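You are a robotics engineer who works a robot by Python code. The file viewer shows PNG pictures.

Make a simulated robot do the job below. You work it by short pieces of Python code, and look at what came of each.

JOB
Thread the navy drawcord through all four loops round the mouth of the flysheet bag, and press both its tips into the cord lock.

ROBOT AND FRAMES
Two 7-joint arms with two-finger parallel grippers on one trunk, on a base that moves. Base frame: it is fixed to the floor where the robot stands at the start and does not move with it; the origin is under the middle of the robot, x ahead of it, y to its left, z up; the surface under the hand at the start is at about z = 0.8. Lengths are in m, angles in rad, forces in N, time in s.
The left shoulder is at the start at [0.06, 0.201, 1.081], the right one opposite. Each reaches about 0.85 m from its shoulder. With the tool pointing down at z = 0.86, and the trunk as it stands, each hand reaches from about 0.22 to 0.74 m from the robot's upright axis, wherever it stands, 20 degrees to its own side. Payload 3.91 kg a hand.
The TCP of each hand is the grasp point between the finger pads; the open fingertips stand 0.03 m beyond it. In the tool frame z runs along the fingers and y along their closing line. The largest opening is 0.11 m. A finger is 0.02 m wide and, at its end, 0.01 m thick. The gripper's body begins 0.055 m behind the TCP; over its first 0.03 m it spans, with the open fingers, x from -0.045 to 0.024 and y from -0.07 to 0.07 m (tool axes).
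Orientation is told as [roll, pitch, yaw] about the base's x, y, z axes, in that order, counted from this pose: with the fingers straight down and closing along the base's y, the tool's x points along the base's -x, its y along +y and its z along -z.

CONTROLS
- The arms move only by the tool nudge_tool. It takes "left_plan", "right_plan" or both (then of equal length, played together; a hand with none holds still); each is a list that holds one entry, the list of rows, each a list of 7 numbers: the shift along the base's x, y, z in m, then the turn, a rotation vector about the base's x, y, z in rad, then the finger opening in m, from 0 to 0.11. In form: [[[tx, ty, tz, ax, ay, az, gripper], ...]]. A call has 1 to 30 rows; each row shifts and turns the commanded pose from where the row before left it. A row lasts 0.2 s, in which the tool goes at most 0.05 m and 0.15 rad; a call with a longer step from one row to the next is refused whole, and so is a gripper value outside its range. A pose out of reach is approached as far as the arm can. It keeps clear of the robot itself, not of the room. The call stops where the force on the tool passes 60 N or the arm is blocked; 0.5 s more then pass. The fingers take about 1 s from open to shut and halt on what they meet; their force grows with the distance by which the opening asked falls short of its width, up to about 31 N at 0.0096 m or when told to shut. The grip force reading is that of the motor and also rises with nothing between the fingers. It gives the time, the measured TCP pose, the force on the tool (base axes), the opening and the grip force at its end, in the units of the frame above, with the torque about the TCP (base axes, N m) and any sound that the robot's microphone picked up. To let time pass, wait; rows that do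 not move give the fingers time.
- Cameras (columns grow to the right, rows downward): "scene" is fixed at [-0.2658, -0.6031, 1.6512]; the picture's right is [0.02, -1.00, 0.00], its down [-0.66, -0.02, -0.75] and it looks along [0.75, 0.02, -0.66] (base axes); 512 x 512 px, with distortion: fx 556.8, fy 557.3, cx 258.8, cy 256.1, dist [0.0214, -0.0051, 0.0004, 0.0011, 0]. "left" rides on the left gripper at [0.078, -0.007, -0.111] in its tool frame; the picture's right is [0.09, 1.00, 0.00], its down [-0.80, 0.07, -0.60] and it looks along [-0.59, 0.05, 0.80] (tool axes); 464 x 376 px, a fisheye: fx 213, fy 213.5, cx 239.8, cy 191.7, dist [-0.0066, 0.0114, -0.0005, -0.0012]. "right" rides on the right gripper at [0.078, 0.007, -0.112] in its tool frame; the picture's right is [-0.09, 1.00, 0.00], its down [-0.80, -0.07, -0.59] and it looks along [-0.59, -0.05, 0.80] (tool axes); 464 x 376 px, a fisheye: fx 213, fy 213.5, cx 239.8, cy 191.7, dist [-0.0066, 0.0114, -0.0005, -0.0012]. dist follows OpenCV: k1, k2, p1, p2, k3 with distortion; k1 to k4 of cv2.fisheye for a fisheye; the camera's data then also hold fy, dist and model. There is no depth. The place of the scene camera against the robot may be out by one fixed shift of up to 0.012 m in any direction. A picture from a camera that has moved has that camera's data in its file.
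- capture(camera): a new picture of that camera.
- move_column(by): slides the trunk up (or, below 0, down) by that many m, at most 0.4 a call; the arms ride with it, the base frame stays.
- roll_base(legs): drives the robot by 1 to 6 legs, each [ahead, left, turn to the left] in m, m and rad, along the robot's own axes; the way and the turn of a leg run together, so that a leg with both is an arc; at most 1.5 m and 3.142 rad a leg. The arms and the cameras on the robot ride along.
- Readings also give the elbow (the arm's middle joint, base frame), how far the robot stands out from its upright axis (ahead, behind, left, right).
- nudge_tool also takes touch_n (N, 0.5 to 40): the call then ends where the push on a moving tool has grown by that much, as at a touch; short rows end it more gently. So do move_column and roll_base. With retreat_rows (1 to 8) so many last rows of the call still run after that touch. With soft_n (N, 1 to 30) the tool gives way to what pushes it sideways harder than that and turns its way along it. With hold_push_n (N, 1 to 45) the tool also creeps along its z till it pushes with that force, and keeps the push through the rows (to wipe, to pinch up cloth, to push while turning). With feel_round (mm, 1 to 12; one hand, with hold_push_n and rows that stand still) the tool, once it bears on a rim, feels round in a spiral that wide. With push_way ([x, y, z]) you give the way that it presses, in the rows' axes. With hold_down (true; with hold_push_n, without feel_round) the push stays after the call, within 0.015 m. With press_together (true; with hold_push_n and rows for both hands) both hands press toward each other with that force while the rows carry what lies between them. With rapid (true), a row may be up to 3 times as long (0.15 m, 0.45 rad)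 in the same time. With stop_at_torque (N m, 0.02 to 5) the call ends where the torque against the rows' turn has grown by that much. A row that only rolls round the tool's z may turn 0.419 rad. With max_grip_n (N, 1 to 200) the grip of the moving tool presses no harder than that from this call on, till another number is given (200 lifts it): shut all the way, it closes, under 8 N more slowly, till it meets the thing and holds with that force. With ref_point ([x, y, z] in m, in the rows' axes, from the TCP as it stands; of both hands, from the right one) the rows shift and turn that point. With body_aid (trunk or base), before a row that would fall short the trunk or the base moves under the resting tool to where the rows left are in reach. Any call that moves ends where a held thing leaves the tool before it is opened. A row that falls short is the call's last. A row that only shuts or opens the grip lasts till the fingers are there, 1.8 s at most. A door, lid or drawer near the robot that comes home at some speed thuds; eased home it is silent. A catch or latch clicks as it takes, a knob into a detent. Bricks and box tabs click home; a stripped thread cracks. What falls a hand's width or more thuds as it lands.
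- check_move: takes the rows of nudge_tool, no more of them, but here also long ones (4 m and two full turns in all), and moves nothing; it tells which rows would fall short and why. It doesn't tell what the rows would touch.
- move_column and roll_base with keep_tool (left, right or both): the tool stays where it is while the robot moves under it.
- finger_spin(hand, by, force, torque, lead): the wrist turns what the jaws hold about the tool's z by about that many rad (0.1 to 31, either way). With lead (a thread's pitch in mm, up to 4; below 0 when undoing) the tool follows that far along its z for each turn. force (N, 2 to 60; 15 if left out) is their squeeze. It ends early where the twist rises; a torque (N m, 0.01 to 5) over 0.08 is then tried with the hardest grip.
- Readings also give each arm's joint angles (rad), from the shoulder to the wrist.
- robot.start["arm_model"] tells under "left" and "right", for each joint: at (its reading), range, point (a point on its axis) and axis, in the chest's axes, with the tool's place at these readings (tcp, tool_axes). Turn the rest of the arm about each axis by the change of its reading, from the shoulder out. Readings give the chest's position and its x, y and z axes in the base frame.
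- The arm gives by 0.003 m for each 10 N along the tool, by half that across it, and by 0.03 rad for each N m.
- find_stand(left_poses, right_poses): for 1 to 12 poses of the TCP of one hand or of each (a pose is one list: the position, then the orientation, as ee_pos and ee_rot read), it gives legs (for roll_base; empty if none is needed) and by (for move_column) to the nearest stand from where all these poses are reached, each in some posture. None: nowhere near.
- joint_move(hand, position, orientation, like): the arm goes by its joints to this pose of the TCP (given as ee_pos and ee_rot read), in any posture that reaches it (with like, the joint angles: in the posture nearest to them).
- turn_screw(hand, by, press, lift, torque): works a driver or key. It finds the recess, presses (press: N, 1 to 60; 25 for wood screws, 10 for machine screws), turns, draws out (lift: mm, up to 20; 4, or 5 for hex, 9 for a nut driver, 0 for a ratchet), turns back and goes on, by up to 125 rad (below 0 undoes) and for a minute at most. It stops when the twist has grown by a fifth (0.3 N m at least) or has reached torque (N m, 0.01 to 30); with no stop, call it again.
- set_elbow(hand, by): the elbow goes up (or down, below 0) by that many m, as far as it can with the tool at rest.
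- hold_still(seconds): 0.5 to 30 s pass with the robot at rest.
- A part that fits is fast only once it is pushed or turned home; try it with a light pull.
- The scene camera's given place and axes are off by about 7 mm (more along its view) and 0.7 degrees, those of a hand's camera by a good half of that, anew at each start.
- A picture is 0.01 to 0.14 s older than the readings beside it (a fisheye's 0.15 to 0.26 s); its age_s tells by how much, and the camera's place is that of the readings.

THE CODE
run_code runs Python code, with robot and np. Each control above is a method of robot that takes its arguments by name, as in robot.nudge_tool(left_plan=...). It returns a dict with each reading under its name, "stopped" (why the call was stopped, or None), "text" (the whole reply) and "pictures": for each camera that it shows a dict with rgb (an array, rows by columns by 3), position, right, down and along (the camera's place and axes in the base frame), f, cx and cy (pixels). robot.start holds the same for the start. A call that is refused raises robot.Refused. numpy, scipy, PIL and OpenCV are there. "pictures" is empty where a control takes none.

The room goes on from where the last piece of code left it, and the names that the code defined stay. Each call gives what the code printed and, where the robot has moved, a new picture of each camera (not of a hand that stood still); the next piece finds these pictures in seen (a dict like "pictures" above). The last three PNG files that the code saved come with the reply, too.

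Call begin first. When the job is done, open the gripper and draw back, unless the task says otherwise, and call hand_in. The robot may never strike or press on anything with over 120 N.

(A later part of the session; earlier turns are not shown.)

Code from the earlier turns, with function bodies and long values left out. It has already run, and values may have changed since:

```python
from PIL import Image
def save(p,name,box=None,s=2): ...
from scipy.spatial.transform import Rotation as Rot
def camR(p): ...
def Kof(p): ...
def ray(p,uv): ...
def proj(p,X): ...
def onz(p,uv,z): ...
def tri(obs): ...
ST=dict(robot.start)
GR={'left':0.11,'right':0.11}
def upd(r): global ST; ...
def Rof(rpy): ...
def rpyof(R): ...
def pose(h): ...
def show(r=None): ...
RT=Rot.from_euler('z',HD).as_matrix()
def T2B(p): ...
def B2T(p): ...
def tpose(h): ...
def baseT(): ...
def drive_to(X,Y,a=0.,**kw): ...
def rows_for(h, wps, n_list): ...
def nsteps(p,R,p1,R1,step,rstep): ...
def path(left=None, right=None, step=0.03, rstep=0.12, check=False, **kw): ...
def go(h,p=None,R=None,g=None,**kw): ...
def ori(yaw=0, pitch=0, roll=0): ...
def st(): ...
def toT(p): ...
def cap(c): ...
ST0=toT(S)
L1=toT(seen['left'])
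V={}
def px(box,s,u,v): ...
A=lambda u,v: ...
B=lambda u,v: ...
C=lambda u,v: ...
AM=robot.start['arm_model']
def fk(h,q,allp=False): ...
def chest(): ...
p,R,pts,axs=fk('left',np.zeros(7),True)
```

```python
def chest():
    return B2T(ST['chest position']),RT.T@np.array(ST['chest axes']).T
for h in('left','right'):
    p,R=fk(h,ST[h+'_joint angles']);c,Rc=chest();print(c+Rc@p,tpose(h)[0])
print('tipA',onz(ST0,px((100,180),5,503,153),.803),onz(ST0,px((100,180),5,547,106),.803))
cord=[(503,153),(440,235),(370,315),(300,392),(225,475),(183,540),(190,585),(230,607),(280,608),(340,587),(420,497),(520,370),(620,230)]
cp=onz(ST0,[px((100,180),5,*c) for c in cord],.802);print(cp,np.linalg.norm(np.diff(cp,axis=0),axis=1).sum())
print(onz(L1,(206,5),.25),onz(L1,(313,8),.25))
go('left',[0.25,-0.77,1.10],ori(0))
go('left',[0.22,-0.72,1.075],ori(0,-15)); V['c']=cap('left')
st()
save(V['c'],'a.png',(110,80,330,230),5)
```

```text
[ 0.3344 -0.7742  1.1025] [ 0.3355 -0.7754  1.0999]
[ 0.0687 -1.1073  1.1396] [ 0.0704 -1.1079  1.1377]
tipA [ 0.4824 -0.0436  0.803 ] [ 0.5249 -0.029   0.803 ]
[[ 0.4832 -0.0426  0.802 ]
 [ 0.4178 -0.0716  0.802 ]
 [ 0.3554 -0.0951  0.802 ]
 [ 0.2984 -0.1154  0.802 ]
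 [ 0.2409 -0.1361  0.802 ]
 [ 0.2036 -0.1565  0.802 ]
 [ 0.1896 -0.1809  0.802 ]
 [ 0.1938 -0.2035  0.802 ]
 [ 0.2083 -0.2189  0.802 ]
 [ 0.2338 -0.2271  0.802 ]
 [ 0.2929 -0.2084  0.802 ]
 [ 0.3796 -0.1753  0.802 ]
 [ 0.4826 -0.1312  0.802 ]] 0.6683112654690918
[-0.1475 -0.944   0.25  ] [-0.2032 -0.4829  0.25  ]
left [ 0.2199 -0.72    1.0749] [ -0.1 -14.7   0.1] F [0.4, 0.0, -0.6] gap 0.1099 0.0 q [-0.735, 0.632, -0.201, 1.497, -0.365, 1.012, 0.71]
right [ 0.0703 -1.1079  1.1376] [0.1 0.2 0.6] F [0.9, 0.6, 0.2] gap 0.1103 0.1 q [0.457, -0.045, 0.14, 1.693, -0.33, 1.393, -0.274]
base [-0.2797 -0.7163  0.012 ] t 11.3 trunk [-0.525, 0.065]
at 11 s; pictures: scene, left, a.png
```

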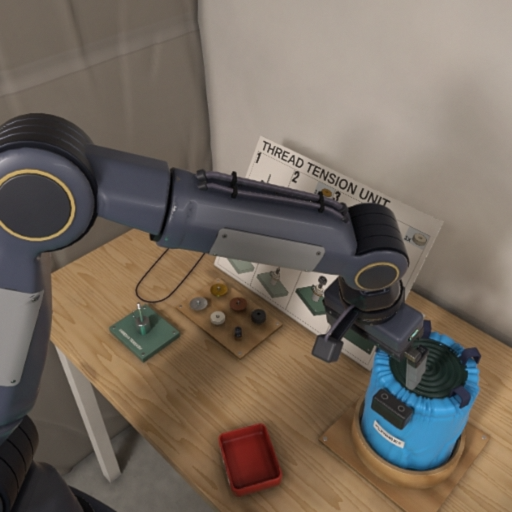

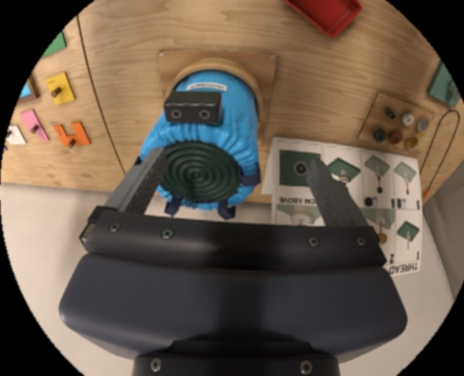

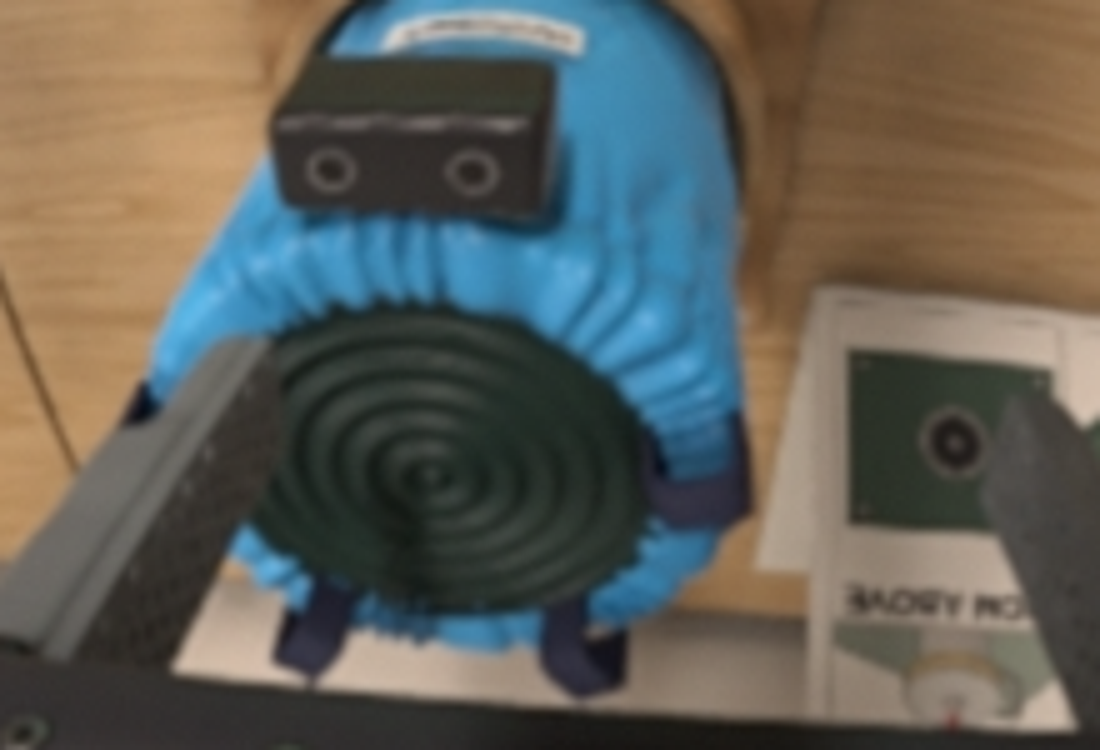

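```python
path(left=[([0.22,-0.72,1.12],ori(0,-15)),([0.28,-0.706,1.12],ori(16,-75)),([0.28,-0.706,1.08],None)],check=True)
path(left=[([0.22,-0.72,1.12],ori(0,-15)),([0.28,-0.706,1.12],ori(16,-75)),([0.28,-0.706,1.08],None)])
V['d']=cap('left'); st(); print(V['d']['position'])
save(V['d'],'a.png',(60,30,340,200),4)
```

```text
every row is in reach
ERR left [ 0.0026  0.002  -0.0027] 0.0014168776887121183
left [ 0.2774 -0.708   1.0827] [  0.3 -75.   15.8] F [-0.3, 0.2, -0.5] gap 0.1099 0.1 q [-1.325, 1.037, -0.878, 1.836, -1.677, 0.6, 2.52]
right [ 0.0704 -1.108   1.1376] [0.1 0.2 0.6] F [0.6, 0.4, -0.8] gap 0.1103 0.1 q [0.456, -0.045, 0.14, 1.696, -0.33, 1.388, -0.272]
base [-0.2797 -0.7163  0.012 ] t 14.4 trunk [-0.525, 0.065]
[ 0.1559 -0.7479  1.0346]
at 14 s; pictures: scene, left, a.png
```

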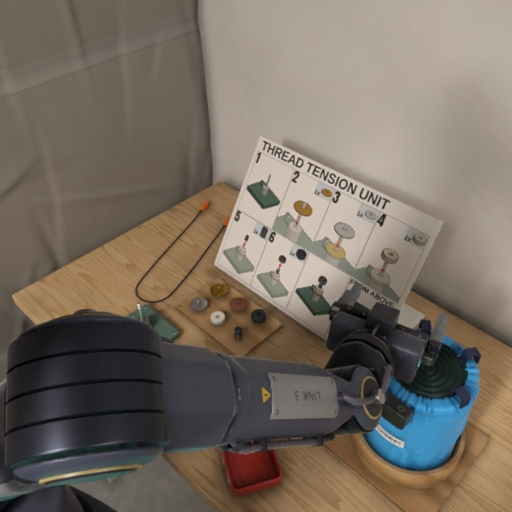

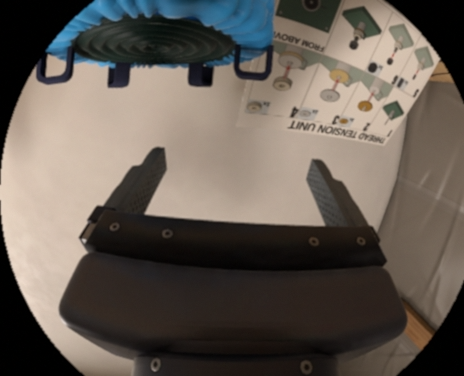

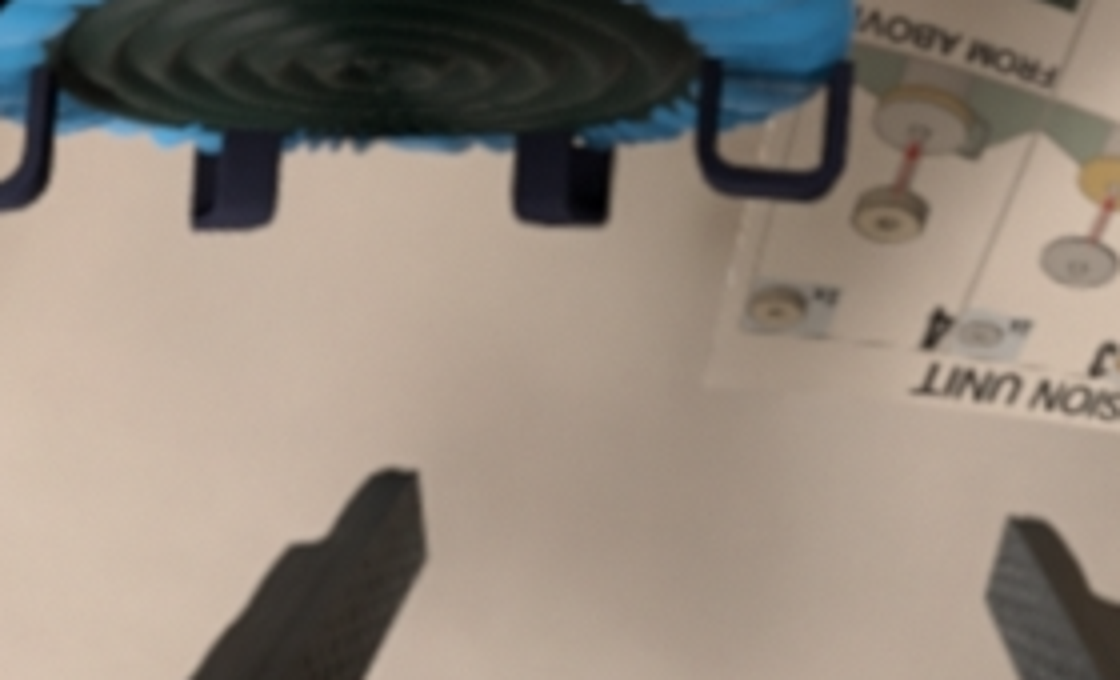

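```python
def dirv(a): return np.array([np.cos(np.radians(a)),np.sin(np.radians(a)),0.])
def tcp_from_tip(pt,R,zt=0.03): return np.array(pt)-R[:,2]*zt
path(left=[([0.2,-0.68,1.16],ori(0,-40)),([0.18,-0.60,1.16],ori(-90,-30))],right=[([0.1,-1.0,1.16],ori(30,-10)),([0.18,-0.86,1.16],ori(90,-30))])
st()
for al in (20,25,30,35):
  for sep in (0.036,):
    Rl,Rr_=ori(-90,-al),ori(90,-al)
    c=np.array([0.18,-0.73,1.13])
    print(al,sep)
    path(left=[(tcp_from_tip(c+[0,0.06,0],Rl),Rl,0.02),(tcp_from_tip(c+[0,sep/2,0],Rl),Rl,0.02)],right=[(tcp_from_tip(c-[0,0.06,0],Rr_),Rr_,0.02),(tcp_from_tip(c-[0,sep/2,0],Rr_),Rr_,0.02)],check=True)
```

```text
left [ 0.1816 -0.5995  1.1602] [ -0.2 -30.  -89.7] F [0.6, -0.3, -1.3] gap 0.1099 0.0 q [-0.255, 0.311, -0.093, 1.506, 0.209, 1.307, -1.463]
right [ 0.1779 -0.859   1.1618] [  0.3 -30.   89.7] F [0.6, -0.3, 0.1] gap 0.1103 0.0 q [0.195, 0.283, 0.391, 1.522, 0.066, 1.323, -1.391]
base [-0.2797 -0.7163  0.012 ] t 19.6 trunk [-0.525, 0.065]
20 0.036
every row is in reach
25 0.036
every row is in reach
30 0.036
every row is in reach
35 0.036
every row is in reach
at 20 s; pictures: scene, right, left
```

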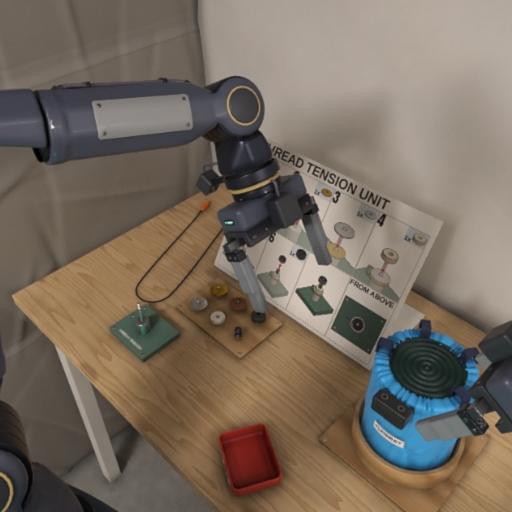

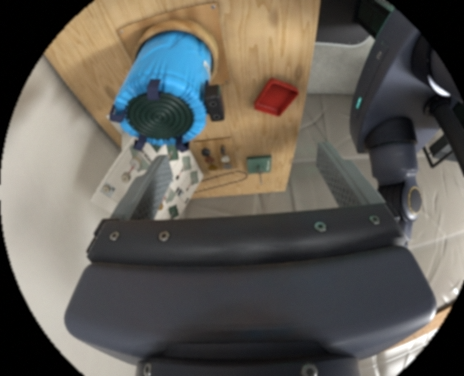

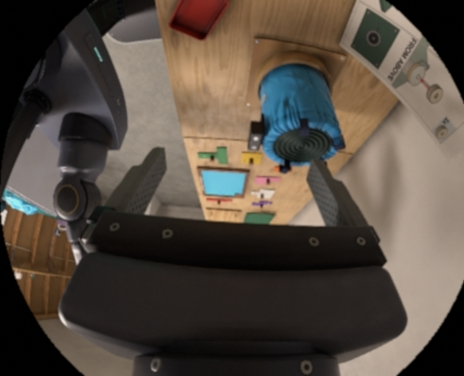

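```python
c=np.array([0.18,-0.73,1.13])
for al,sep in ((0,0.036),(10,0.036),(15,0.036),(30,0.02),(30,0.0)):
    Rl,Rr_=ori(-90,-al),ori(90,-al)
    print(al,sep)
    path(left=[(tcp_from_tip(c+[0,0.07,0],Rl),Rl,0.02),(tcp_from_tip(c+[0,sep/2,0],Rl),Rl,0.02)],right=[(tcp_from_tip(c-[0,0.07,0],Rr_),Rr_,0.02),(tcp_from_tip(c-[0,sep/2,0],Rr_),Rr_,0.02)],check=True)
V['l90']=cap('left');V['r90']=cap('right')
Rl,Rr_=ori(-90,-30),ori(90,-30)
path(left=[(tcp_from_tip(c+[0,0.04,0],Rl),Rl,0.008)],right=[(tcp_from_tip(c-[0,0.04,0],Rr_),Rr_,0.03)])
r=path(left=[(tcp_from_tip(c+[0,0.018,0],Rl),Rl,0.008)],right=[(tcp_from_tip(c-[0,0.018,0],Rr_),Rr_,0.03)],step=0.004,touch_n=5)
print(r['text']);st()
save(cap('scene'),'a.png',(200,80,512,420),3)
save(cap('left'),'b.png',(140,90,340,240),5)
save(cap('right'),'c.png',(140,90,340,240),5)
```

```text
0 0.036
left hand would fall short: row 2 (row 2: the arm would meet the other arm; short by 0.024 m and 0.0 rad; another posture of the arm reaches the last pose; with body_aid the robot looks for a place from which the rows are in reach)
right hand would fall short: row 2 (row 2: the arm would meet the other arm; short by 0.017 m and 0.0 rad; another posture of the arm reaches the last pose; with body_aid the robot looks for a place from which the rows are in reach)
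10 0.036
every row is in reach
15 0.036
every row is in reach
30 0.02
every row is in reach
30 0.0
every row is in reach
ERR right [-0.0031  0.      0.0012] 0.0038502032508697993
ERR left [ 0.0005 -0.0031  0.0004] 0.004408573354624443
time_s: 22.5
left_ee_pos: [0.1983, -0.6903, 1.1556]
left_ee_rot: [0.004, -0.522, -2.333]
left_wrist_force: [-0.8, 0.5, -0.7]
left_moment: [0.04, 0.0, -0.06]
left_finger_gap: 0.0072
left_grasp_force: 0.0
left_joint angles: [-0.445, 0.401, -0.073, 1.501, 0.206, 1.185, -1.278]
left_elbow: [0.155, -0.3296, 1.3935]
right_ee_pos: [0.1502, -0.7399, 1.1557]
right_ee_rot: [-0.006, -0.523, 0.814]
right_wrist_force: [-0.3, 0.7, 1.0]
right_moment: [-0.02, 0.0, -0.03]
right_finger_gap: 0.0298
right_grasp_force: 0.1
right_joint angles: [-0.003, 0.375, 0.433, 1.536, 0.002, 1.185, -1.161]
right_elbow: [-0.2232, -0.7453, 1.3758]
left joints allow a turn about the tool's z of: [1.92, -4.887]
right joints allow a turn about the tool's z of: [4.363, -2.618]
trunk travel left (down, up): [-0.525, 0.065]
robot x, y, heading: [-0.1505, -0.3909, -0.746]
stands out: [0.513, 0.287, 0.324, 0.386]
chest position: [-0.1479, -0.3943, 1.0808]
chest axes: [[0.7337, -0.6795, -0.0018], [0.6795, 0.7337, 0.0002], [0.0012, -0.0013, 1.0]]
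left [ 0.1795 -0.6939  1.1556] [  0.2 -29.9 -90.2] F [-0.8, 0.5, -0.7] gap 0.0072 0.0 q [-0.445, 0.401, -0.073, 1.501, 0.206, 1.185, -1.278]
right [ 0.1786 -0.763   1.1557] [ -0.3 -30.   90.1] F [-0.3, 0.7, 1.0] gap 0.0298 0.1 q [-0.003, 0.375, 0.433, 1.536, 0.002, 1.185, -1.161]
base [-0.2797 -0.7163  0.012 ] t 22.5 trunk [-0.525, 0.065]
at 23 s; pictures: scene, right, left, a.png, b.png, c.png
```

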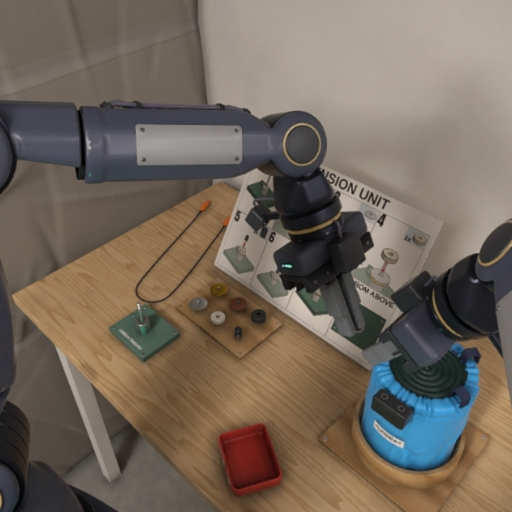

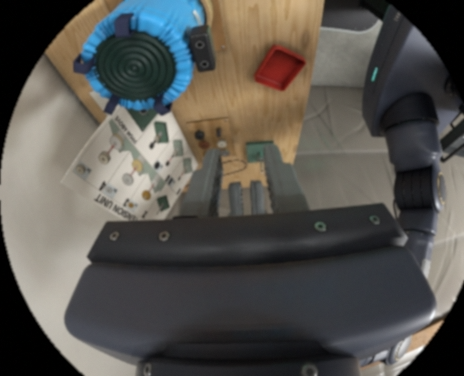

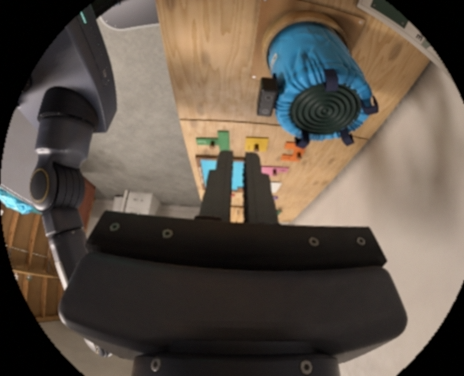

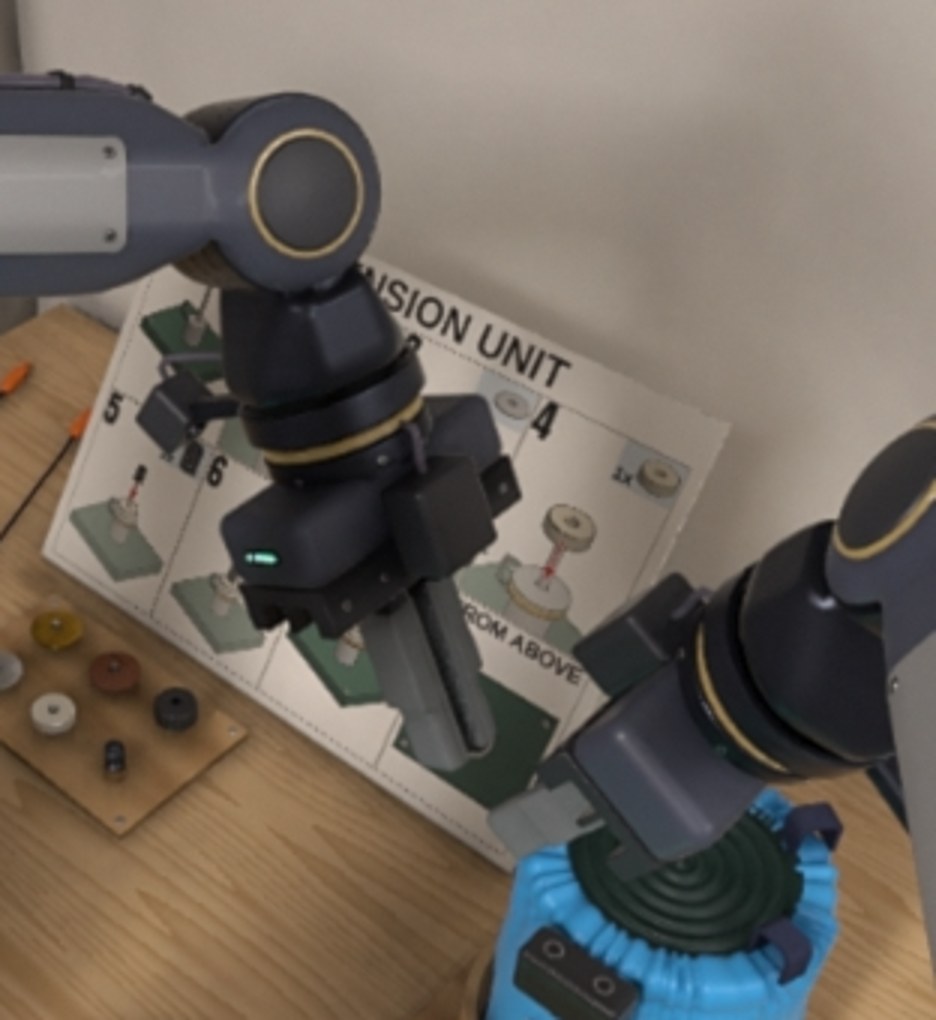

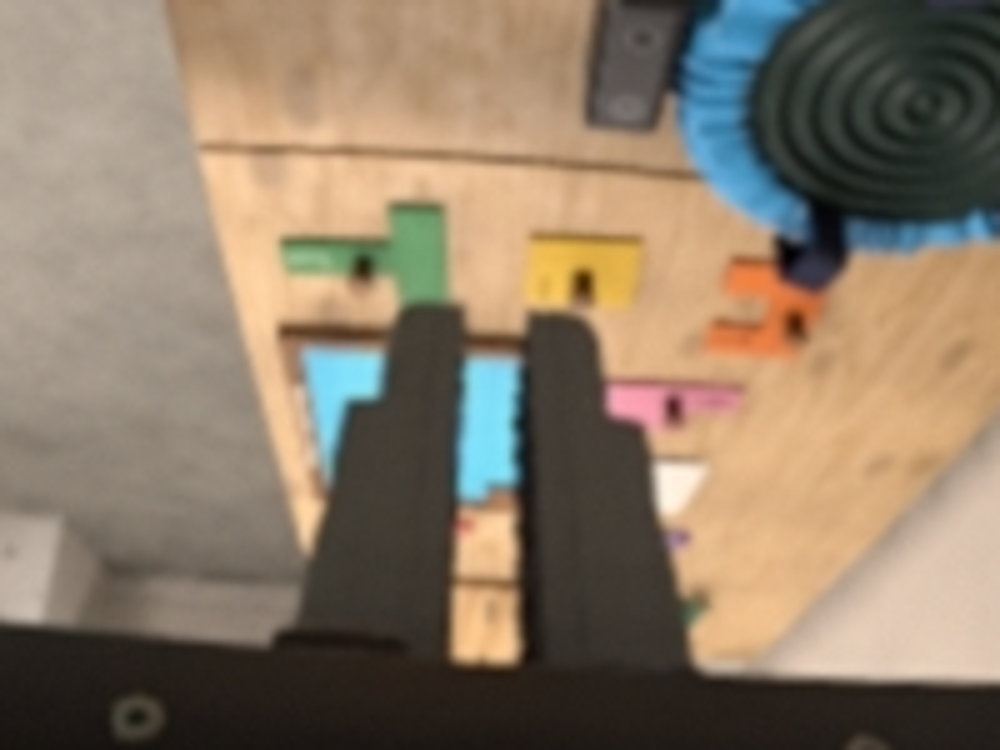

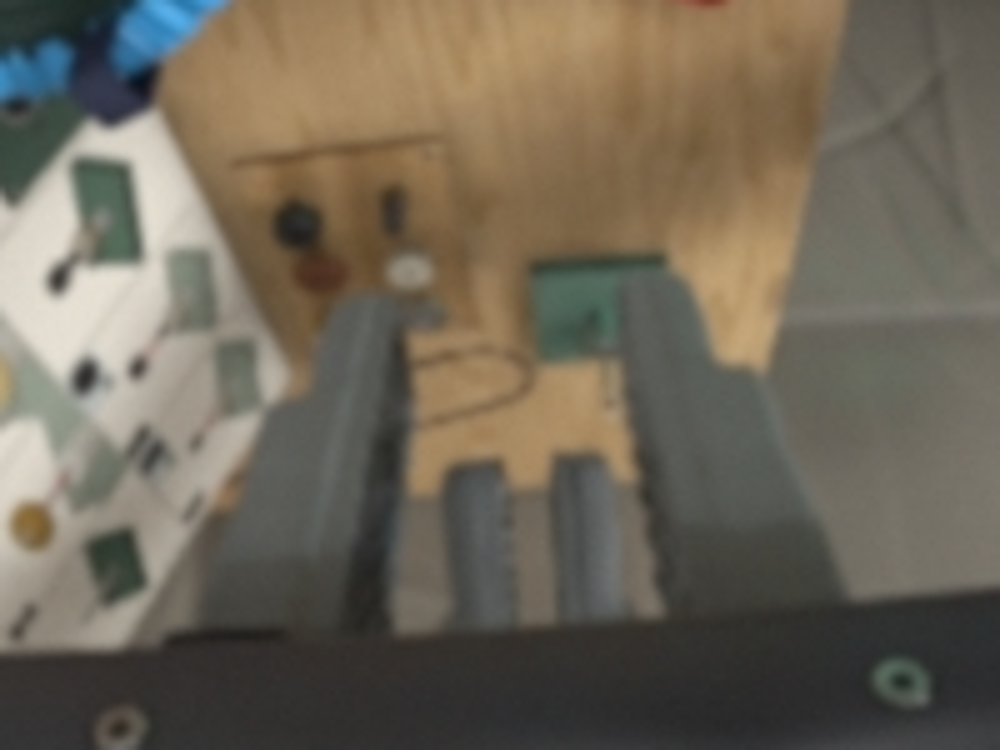

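```python
CMD={h:tpose(h) for h in('left','right')}
def sync(h=None):
    for k in([h] if h else('left','right')): CMD[k]=tpose(k)
def path(left=None,right=None,step=0.03,rstep=0.12,check=False,quiet=False,**kw):
    W={h:w for h,w in(('left',left),('right',right)) if w is not None}
    full={}
    for h,w in W.items():
        p,R=CMD[h]; g=GR[h]; o=[(p,R,g)]
        for x in w:
            x=list(x)+[None]*(3-len(x))
            p=p if x[0] is None else np.array(x[0],float); R=R if x[1] is None else x[1]; g=g if x[2] is None else x[2]
            o.append((p,R,g))
        full[h]=o
    m=len(next(iter(full.values())))-1
    ns=[max(nsteps(o[i][0],o[i][1],o[i+1][0],o[i+1][1],step,rstep) for o in full.values()) for i in range(m)]
    if check: ns=[1]*m
    rows={}
    for h,o in full.items():
        rw=[]
        for (p,R,_),(p1,R1,g),n in zip(o[:-1],o[1:],ns):
            dp=RT@(p1-p)/n; dr=RT@Rot.from_matrix(R1@R.T).as_rotvec()/n
            rw+=[[*map(float,dp),*map(float,dr),float(g)] for _ in range(n)]
        rows[h]=rw
    if check:
        r=robot.check_move(**{h+'_plan':[rw] for h,rw in rows.items()}); print(r['text']); return r
    N=sum(ns); k=int(np.ceil(N/30)); cuts=np.linspace(0,N,k+1).round().astype(int)
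    for a,b in zip(cuts[:-1],cuts[1:]):
        r=upd(robot.nudge_tool(**{h+'_plan':[rw[a:b]] for h,rw in rows.items()},**kw))
        for h,rw in rows.items(): GR[h]=rw[b-1][6]
        if r['stopped'] or 'short' in r['text']:
            print('STOPPED',r['stopped'],[l for l in r['text'].split('\n') if 'short' in l]); break
    for h,o in full.items():
        p,R=tpose(h); e=o[-1][0]-p; er=Rot.from_matrix(o[-1][1]@R.T).magnitude()
        if r['stopped'] or np.linalg.norm(e)>0.008 or er>0.05: sync(h)
        else: CMD[h]=(o[-1][0],o[-1][1])
        if (np.linalg.norm(e)>0.003 or er>0.03) and not quiet: print('ERR',h,e,er)
    return r
def drive_to(X,Y,a=0.,**kw):
    b=baseT(); d=np.array([X-b[0],Y-b[1]]); c,s=np.cos(b[2]),np.sin(b[2])
    legs=[]
    if np.hypot(*d)>0.003: legs.append([float(c*d[0]+s*d[1]),float(-s*d[0]+c*d[1]),0.])
    if abs(a-b[2])>0.015: legs.append([0.,0.,float(a-b[2])])
    r=upd(robot.roll_base(legs=legs,**kw)); print('base',baseT(),r['stopped']); sync(); return r
path(left=[([0.18,-0.62,1.16],None,0.11)],right=[([0.18,-0.84,1.16],None,0.11)]); st()

def ik(h,p,R,q0,base,zc=1.081,it=60):
    Rb=Rot.from_euler('z',base[2]).as_matrix(); c=np.array([base[0]+0.003,base[1],zc])
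    pt=Rb.T@(np.array(p)-c);Rt=Rb.T@R; q=np.array(q0,float); rg=np.array(AM[h]['range'])
    for _ in range(it):
        pp,RR,pts,axs=fk(h,q,True)
        e=np.r_[pt-pp,0.3*Rot.from_matrix(Rt@RR.T).as_rotvec()]
        if np.linalg.norm(e)<2e-4: break
        J=np.r_[np.cross(axs,pp-pts).T,0.3*axs.T]
        dq=J.T@np.linalg.solve(J@J.T+1e-4*np.eye(6),e)
        dq*=min(1,0.3/np.abs(dq).max())
        q=np.clip(q+dq,rg[:,0]+.02,rg[:,1]-.02)
    pp,RR,pts,axs=fk(h,q,True)
    return q,np.linalg.norm(e),pts@Rb.T+c
def segd(a,b,c,d):
    t=np.linspace(0,1,15)[:,None]; P=a+(b-a)*t;Q=c+(d-c)*t
    return np.linalg.norm(P[:,None]-Q[None],axis=2).min()
BC=np.array([0.2995,-0.7668,1.003])
def pair(az,al=24,sep=0.036):
    c=BC+0.064*dirv(az); t=az-90
    Rl,Rr_=ori(t,-al),ori(t+180,-al)
    return (tcp_from_tip(c-dirv(t)*sep/2,Rl,.025),Rl),(tcp_from_tip(c+dirv(t)*sep/2,Rr_,.025),Rr_)
for base in([-0.2,-0.767,0],[-0.15,-0.767,0],[-0.2,-0.70,0]):
    print(base)
    for seq in((0,36,72,106),(0,-36,-72,-106)):
        ql,qr=ST['left_joint angles'],ST['right_joint angles']
        for az in seq:
            (pl,Rl),(pr,Rr_)=pair(az)
            ql,el,PL=ik('left',pl,Rl,ql,base,1.12);qr,er,PR=ik('right',pr,Rr_,qr,base,1.12)
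            print(az,ql.round(2),round(el,3),qr.round(2),round(er,3),'fore',round(segd(PL[3],PL[5],PR[3],PR[5]),3),PL[3].round(2),PR[3].round(2))
```

```text
ERR left [-0.0015  0.0012  0.0027] 0.007211330322991945
left [ 0.1815 -0.6212  1.1573] [  0.3 -30.3 -90.2] F [-0.7, -0.4, -0.3] gap 0.1097 0.1 q [-0.307, 0.325, -0.101, 1.518, 0.218, 1.269, -1.433]
right [ 0.1812 -0.8416  1.1613] [ -0.1 -30.2  90.1] F [-0.4, -0.2, -0.4] gap 0.1098 0.2 q [0.162, 0.298, 0.401, 1.52, 0.058, 1.297, -1.354]
base [-0.2797 -0.7163  0.012 ] t 23.9 trunk [-0.525, 0.065]
[-0.2, -0.767, 0]
0 [-0.3   0.85 -0.12  1.3   0.19  0.99 -1.45] 0.0 [-0.04  0.87  0.31  1.3  -0.2   1.   -1.21] 0.0 fore 0.223 [ 0.1  -0.56  1.36] [ 0.12 -1.03  1.33]
36 [-0.47  0.67 -0.33  1.65  0.25  0.62 -0.94] 0.0 [-0.12  1.1   0.44  0.92 -0.31  1.41 -1.7 ] 0.0 fore 0.223 [ 0.05 -0.56  1.4 ] [ 0.16 -0.99  1.28]
72 [-0.92  0.67 -0.74  1.9   0.26  0.41 -0.24] 0.0 [-0.26  1.27  0.49  0.66 -0.44  1.72 -2.19] 0.0 fore 0.181 [-0.01 -0.63  1.43] [ 0.17 -0.92  1.24]
106 [-1.33  0.93 -1.1   1.94  0.41  0.53  0.4 ] 0.0 [-0.36  1.3   0.51  0.7  -0.59  1.83 -2.64] 0.0 fore 0.106 [-0.08 -0.74  1.4 ] [ 0.17 -0.89  1.25]
0 [-0.3   0.85 -0.12  1.3   0.19  0.99 -1.45] 0.0 [-0.04  0.87  0.31  1.3  -0.2   1.   -1.21] 0.0 fore 0.223 [ 0.1  -0.56  1.36] [ 0.12 -1.03  1.33]
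-36 [-0.29  1.07  0.02  0.92  0.05  1.39 -1.87] 0.0 [-0.17  0.65  0.09  1.66 -0.19  0.61 -0.61] 0.0 fore 0.219 [ 0.15 -0.59  1.3 ] [ 0.06 -1.03  1.39]
-72 [-0.38  1.25  0.09  0.65 -0.1   1.69 -2.31] 0.0 [-0.67  0.58 -0.4   1.9  -0.28  0.41  0.22] 0.0 fore 0.167 [ 0.16 -0.64  1.26] [ 0.01 -0.96  1.43]
-106 [-0.49  1.26  0.12  0.69 -0.27  1.78 -2.76] 0.0 [-1.15  0.74 -0.79  1.94 -0.2   0.5   0.91] 0.0 fore 0.09 [ 0.15 -0.67  1.27] [-0.05 -0.86  1.43]
[-0.15, -0.767, 0]
0 [-0.33  0.73 -0.11  1.53  0.18  0.88 -1.44] 0.0 [-0.04  0.75  0.32  1.53 -0.19  0.88 -1.18] 0.0 fore 0.223 [ 0.12 -0.55  1.38] [ 0.14 -1.04  1.36]
36 [-0.53  0.57 -0.34  1.85  0.23  0.53 -0.91] 0.0 [-0.08  0.97  0.45  1.21 -0.3   1.26 -1.64] 0.0 fore 0.223 [ 0.07 -0.55  1.42] [ 0.19 -1.01  1.31]
72 [-1.06  0.59 -0.8   2.07  0.23  0.34 -0.18] 0.0 [-0.21  1.13  0.53  1.01 -0.43  1.56 -2.08] 0.0 fore 0.201 [ 0.   -0.62  1.44] [ 0.21 -0.96  1.28]
106 [-1.49  0.9  -1.15  2.09  0.41  0.5   0.45] 0.0 [-0.31  1.18  0.59  1.02 -0.58  1.71 -2.49] 0.0 fore 0.142 [-0.07 -0.74  1.41] [ 0.21 -0.92  1.27]
0 [-0.33  0.73 -0.11  1.53  0.18  0.88 -1.44] 0.0 [-0.04  0.75  0.32  1.53 -0.19  0.88 -1.18] 0.0 fore 0.223 [ 0.12 -0.55  1.38] [ 0.14 -1.04  1.36]
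-36 [-0.31  0.93  0.03  1.21  0.05  1.24 -1.84] 0.0 [-0.21  0.54  0.06  1.85 -0.19  0.53 -0.57] 0.0 fore 0.222 [ 0.17 -0.57  1.34] [ 0.08 -1.03  1.41]
-72 [-0.38  1.08  0.14  1.   -0.12  1.52 -2.25] 0.0 [-0.81  0.5  -0.49  2.07 -0.33  0.35  0.32] 0.0 fore 0.187 [ 0.19 -0.61  1.31] [ 0.02 -0.96  1.44]
-106 [-0.48  1.12  0.21  1.01 -0.3   1.63 -2.65] 0.0 [-1.31  0.69 -0.86  2.09 -0.23  0.47  1.01] 0.0 fore 0.125 [ 0.18 -0.65  1.31] [-0.03 -0.86  1.44]
[-0.2, -0.7, 0]
0 [-0.4   0.93 -0.1   1.21  0.17  0.98 -1.33] 0.0 [ 0.08  0.8   0.3   1.33 -0.17  1.03 -1.35] 0.0 fore 0.223 [ 0.11 -0.53  1.35] [ 0.1  -1.    1.34]
36 [-0.59  0.76 -0.33  1.59  0.23  0.61 -0.78] 0.0 [-0.    1.02  0.41  1.01 -0.29  1.41 -1.8 ] 0.0 fore 0.221 [ 0.05 -0.54  1.4 ] [ 0.15 -0.96  1.29]
72 [-1.03  0.79 -0.73  1.81  0.28  0.45 -0.08] 0.0 [-0.13  1.15  0.47  0.84 -0.44  1.68 -2.26] 0.0 fore 0.175 [-0.02 -0.61  1.41] [ 0.17 -0.91  1.26]
106 [-1.4   1.04 -1.06  1.8   0.42  0.64  0.56] 0.0 [-0.22  1.16  0.51  0.93 -0.6   1.76 -2.67] 0.0 fore 0.107 [-0.09 -0.71  1.38] [ 0.16 -0.88  1.27]
0 [-0.4   0.93 -0.1   1.21  0.17  0.98 -1.33] 0.0 [ 0.08  0.8   0.3   1.33 -0.17  1.03 -1.35] 0.0 fore 0.223 [ 0.11 -0.53  1.35] [ 0.1  -1.    1.34]
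-36 [-0.39  1.19  0.04  0.76  0.05  1.42 -1.76] 0.0 [-0.01  0.58  0.11  1.68 -0.14  0.65 -0.79] 0.0 fore 0.222 [ 0.15 -0.56  1.28] [ 0.05 -1.    1.39]
-72 [-0.49  1.46  0.1   0.29 -0.08  1.85 -2.24] 0.0 [-0.47  0.48 -0.35  1.95 -0.28  0.4   0.04] 0.0 fore 0.169 [ 0.16 -0.63  1.21] [-0.   -0.94  1.43]
-106 [-0.61  1.53  0.06  0.21 -0.19  1.99 -2.74] 0.005 [-1.04  0.62 -0.83  2.04 -0.29  0.43  0.83] 0.0 fore 0.08 [ 0.14 -0.67  1.2 ] [-0.04 -0.84  1.44]
at 24 s; pictures: scene, right, left
```

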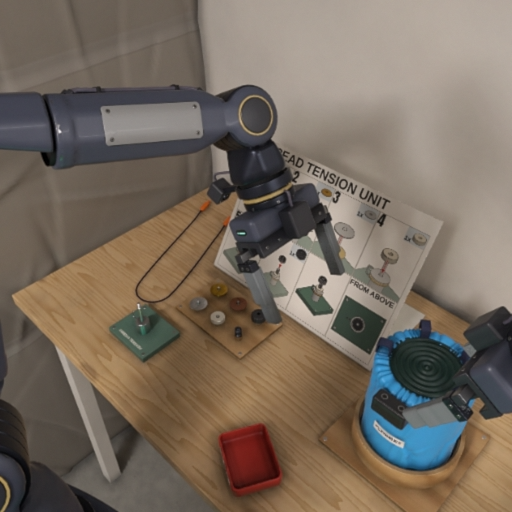

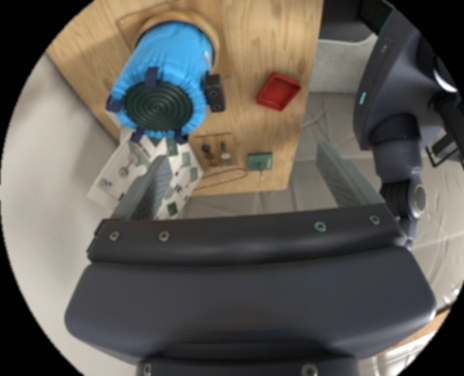

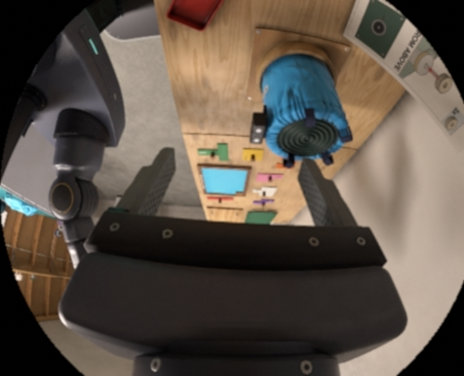

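```python
V['l90b']=toT(seen['left']);V['r90b']=toT(seen['right'])
print('LED',tri([(V['l90b'],(98,54)),(V['r90b'],(362,100))]))
path(right=[([0.12,-1.0,1.12],ori(110,-10))])
path(right=[([0.05,-1.05,1.05],ori(110,-10))])
V['self']=cap('right');st()
save(V['self'],'a.png',None,2)
```

```text
LED (array([-0.0889, -0.6671,  0.8874]), [array([-0.4,  0.2]), array([-0.3, -0.2])])
ERR right [-0.0024 -0.0007  0.0031] 0.006653766401202115
left [ 0.1815 -0.6216  1.1572] [  0.3 -30.3 -90.2] F [0.1, 0.1, 0.0] gap 0.1097 0.1 q [-0.307, 0.326, -0.101, 1.517, 0.218, 1.269, -1.433]
right [ 0.0505 -1.0506  1.0473] [  0.3 -10.3 109.7] F [-1.3, 0.1, -0.1] gap 0.1098 0.1 q [0.515, 0.016, 0.161, 1.953, -0.213, 1.175, -2.164]
base [-0.2797 -0.7163  0.012 ] t 27.0 trunk [-0.525, 0.065]
at 27 s; pictures: scene, right, a.png
```

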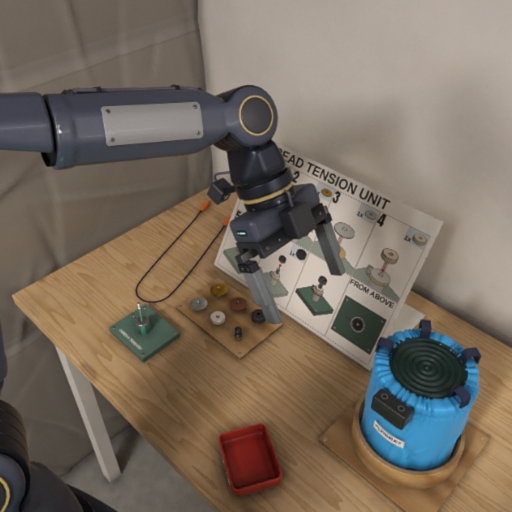

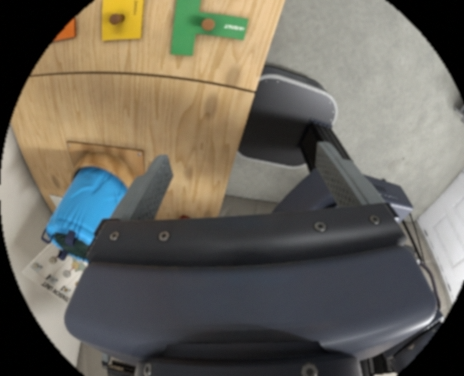

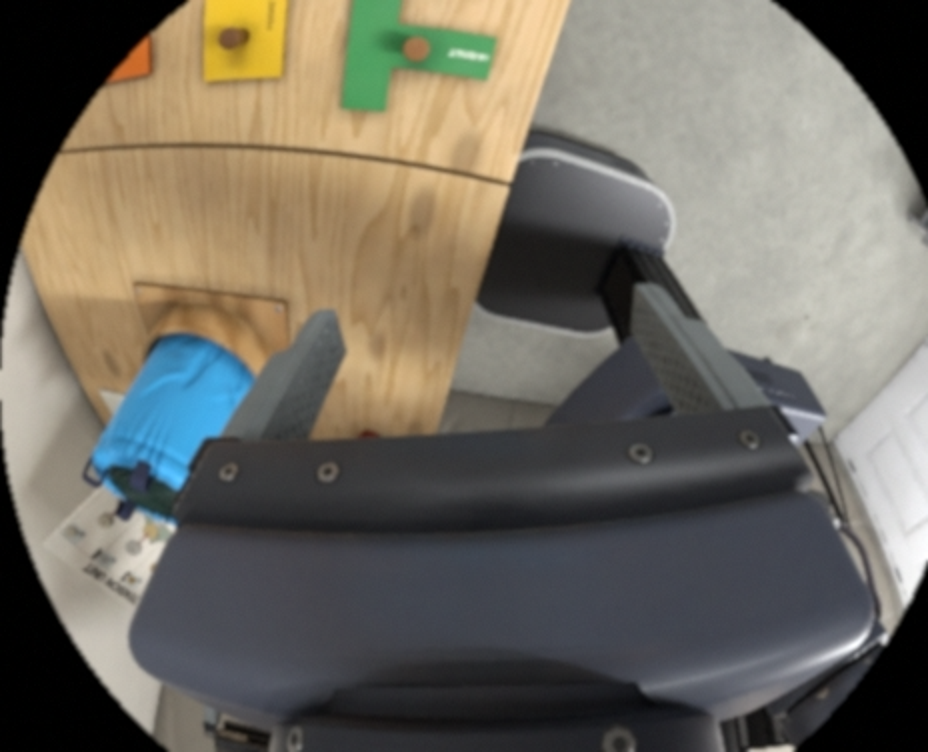

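```python
r=upd(robot.move_column(by=0.06));sync();st()
path(right=[([0.03,-1.03,1.08],ori(100,-55))])
V['self2']=cap('right');st()
def overlay(p,pts,name,box=None,s=2,lines=(),col=(255,0,0)):
    from PIL import ImageDraw
    im=Image.fromarray(np.asarray(p['rgb']).astype(np.uint8)); box=box or (0,0,im.width,im.height)
    im=im.crop(box); im=im.resize((int(im.width*s),int(im.height*s)),Image.BICUBIC); d=ImageDraw.Draw(im)
    f=lambda uv:((uv[0]+.5-box[0])*s-.5,(uv[1]+.5-box[1])*s-.5)
    for X in pts:
        u,v=f(proj(p,X)); d.ellipse([u-2,v-2,u+2,v+2],outline=col)
    for ln in lines:
        d.line([f(uv) for uv in proj(p,ln)],fill=(255,255,0),width=1)
    if name: im.save(name)
    return im
pts=[[-0.2797+dx,-0.7163-0.06,z] for dx in(0,0.05,0.1,0.15,0.2) for z in(0.7,0.75,0.8,0.85,0.9,0.95,1.0)]
overlay(V['self2'],pts,'a.png',None,2.5)
```

```text
left [ 0.1818 -0.6202  1.2169] [  0.3 -30.3 -90.2] F [-0.1, 0.2, -0.1] gap 0.1097 0.1 q [-0.316, 0.325, -0.11, 1.513, 0.22, 1.278, -1.431]
right [ 0.0505 -1.0519  1.1077] [  0.3 -10.3 109.7] F [0.7, 0.4, 0.1] gap 0.1098 0.0 q [0.476, 0.014, 0.126, 1.95, -0.211, 1.182, -2.164]
base [-0.2797 -0.7163  0.012 ] t 28.3 trunk [-0.585, 0.005]
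left [ 0.1816 -0.6204  1.2174] [  0.3 -30.3 -90.2] F [-0.8, 0.5, -0.4] gap 0.1097 0.0 q [-0.314, 0.325, -0.11, 1.518, 0.22, 1.271, -1.435]
right [ 0.0295 -1.031   1.0803] [ -0.5 -54.8 100.2] F [0.3, 0.3, 0.1] gap 0.1098 0.1 q [0.803, 0.307, 0.079, 1.848, 0.319, 1.506, -2.538]
base [-0.2797 -0.7163  0.012 ] t 30.2 trunk [-0.585, 0.005]
at 30 s; pictures: scene, right, left, a.png
```

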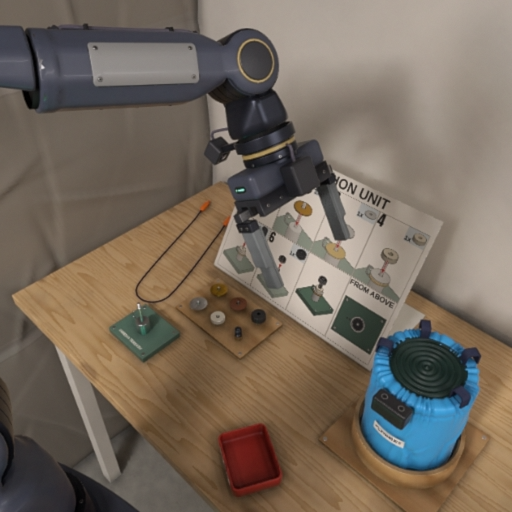

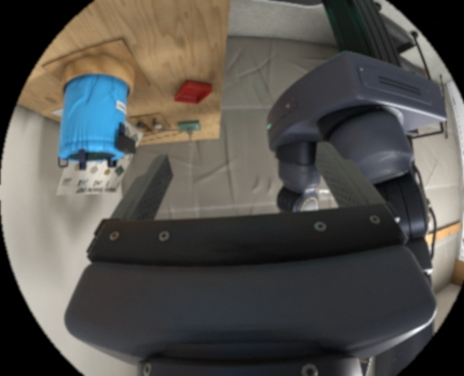

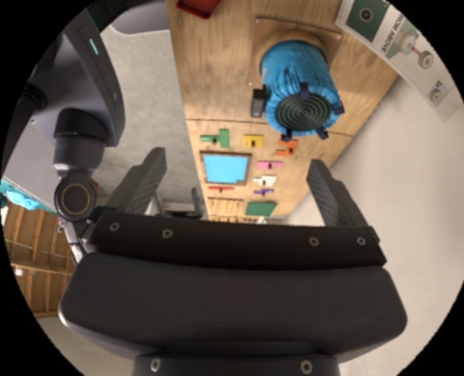

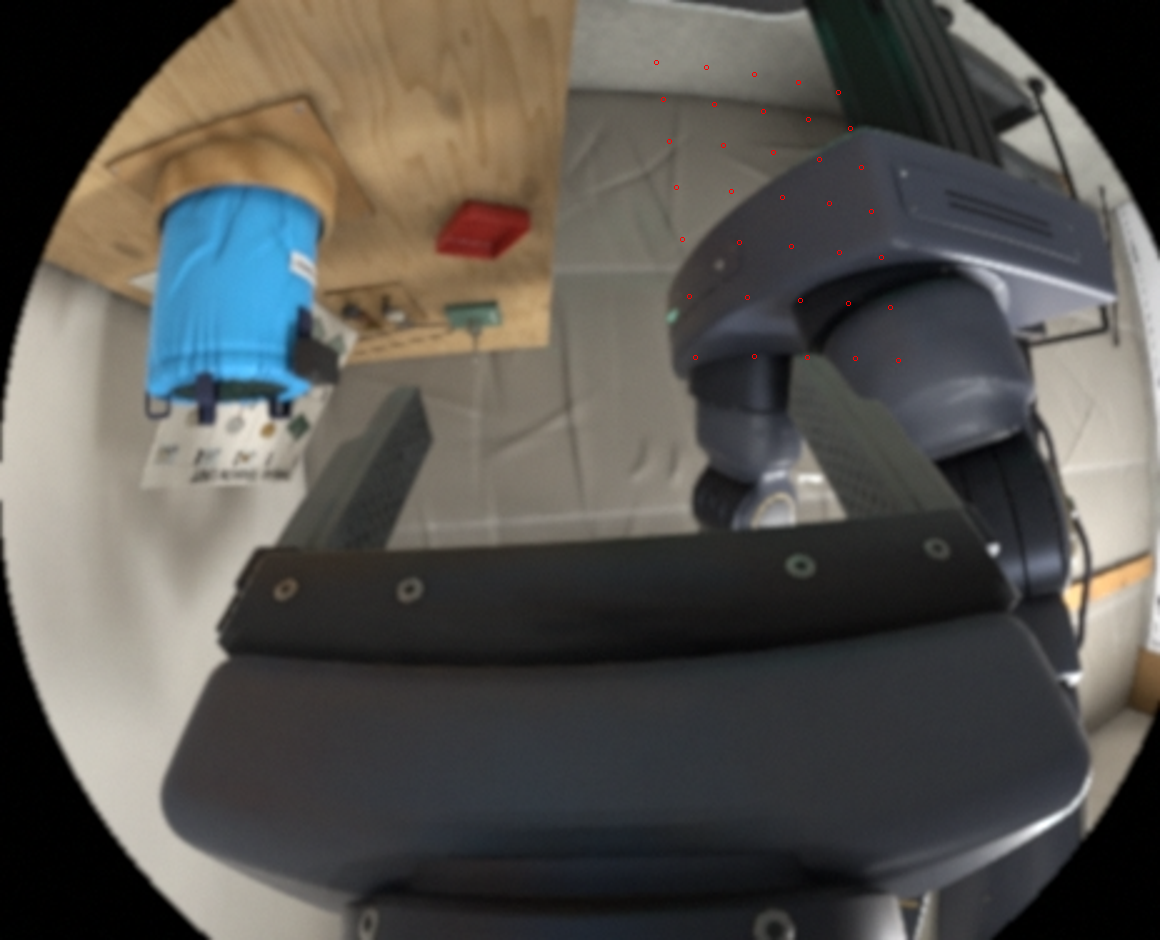

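```python
path(right=[([0.05,-1.0,1.15],ori(60,-20))])
drive_to(-0.15,-0.715,0.0,touch_n=15); st()
for base in([-0.15,-0.715,0],[-0.15,-0.715,0.3],[-0.15,-0.715,-0.3],[-0.11,-0.71,0]):
    print(base)
    for seq in((0,36,72,100),(0,-36,-72,-100)):
        ql,qr=[-0.33,0.73,-0.11,1.53,0.18,0.88,-1.44],[0.33,0.73,0.11,1.53,-0.18,0.88,-1.44]
        for az in seq:
            (pl,Rl),(pr,Rr_)=pair(az)
            ql,el,PL=ik('left',pl,Rl,ql,base,1.14);qr,er,PR=ik('right',pr,Rr_,qr,base,1.14)
        print(az,ql.round(2),round(el,3),qr.round(2),round(er,3),'fore',round(segd(PL[3],PL[5],PR[3],PR[5]),3),PL[3].round(2),PR[3].round(2))
```

```text
base [-0.1443 -0.7191  0.014 ] None
left [ 0.3135 -0.6202  1.2181] [  0.3 -30.3 -90.2] F [0.6, 0.6, -0.4] gap 0.1097 0.2 q [-0.314, 0.326, -0.11, 1.518, 0.22, 1.271, -1.435]
right [ 0.1803 -0.9984  1.1495] [ -0.3 -19.9  60.4] F [-0.1, 0.1, 0.4] gap 0.1098 0.1 q [0.62, -0.199, 0.284, 2.063, 0.077, 1.087, -1.44]
base [-0.1443 -0.7191  0.014 ] t 35.4 trunk [-0.585, 0.005]
[-0.15, -0.715, 0]
100 [-1.48  1.   -1.06  2.01  0.54  0.49  0.35] 0.0 [-0.19  1.1   0.53  1.16 -0.55  1.6  -2.48] 0.0 fore 0.152 [-0.06 -0.71  1.41] [ 0.21 -0.91  1.3 ]
-100 [-0.54  1.27  0.2   0.82 -0.25  1.66 -2.54] 0.0 [-1.2   0.66 -0.94  2.2  -0.08  0.28  0.61] 0.0 fore 0.139 [ 0.19 -0.63  1.29] [-0.01 -0.83  1.46]
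[-0.15, -0.715, 0.3]
100 [-1.52  1.06 -0.88  1.81  0.47  0.54  0.37] 0.0 [ 0.13  0.84  0.5   1.47 -0.49  1.45 -2.43] 0.0 fore 0.172 [-0.07 -0.71  1.4 ] [ 0.24 -0.92  1.34]
-100 [-0.86  1.73  0.12  0.05 -0.18  1.99 -2.7 ] 0.025 [-1.14  0.4  -1.12  2.4  -0.76  0.29  1.24] 0.0 fore 0.087 [ 0.13 -0.68  1.18] [ 0.02 -0.87  1.47]
[-0.15, -0.715, -0.3]
100 [-1.44  0.91 -1.25  2.22  0.54  0.42  0.35] 0.0 [-0.53  1.36  0.53  0.77 -0.58  1.77 -2.62] 0.0 fore 0.115 [-0.05 -0.72  1.43] [ 0.16 -0.88  1.26]
-100 [-0.27  0.98  0.15  1.21 -0.22  1.46 -2.48] 0.0 [-1.2   0.78 -0.7   1.99 -0.03  0.35  0.53] 0.0 fore 0.166 [ 0.23 -0.62  1.34] [-0.03 -0.83  1.44]
[-0.11, -0.71, 0]
100 [-1.62  1.   -1.1   2.11  0.58  0.49  0.38] 0.0 [-0.16  1.02  0.56  1.36 -0.54  1.51 -2.4 ] 0.0 fore 0.17 [-0.06 -0.71  1.41] [ 0.24 -0.93  1.32]
-100 [-0.55  1.18  0.24  1.02 -0.25  1.55 -2.45] 0.0 [-1.34  0.61 -1.02  2.33 -0.13  0.25  0.69] 0.0 fore 0.16 [ 0.22 -0.62  1.32] [-0.   -0.83  1.47]
at 35 s; pictures: scene, right, left
```

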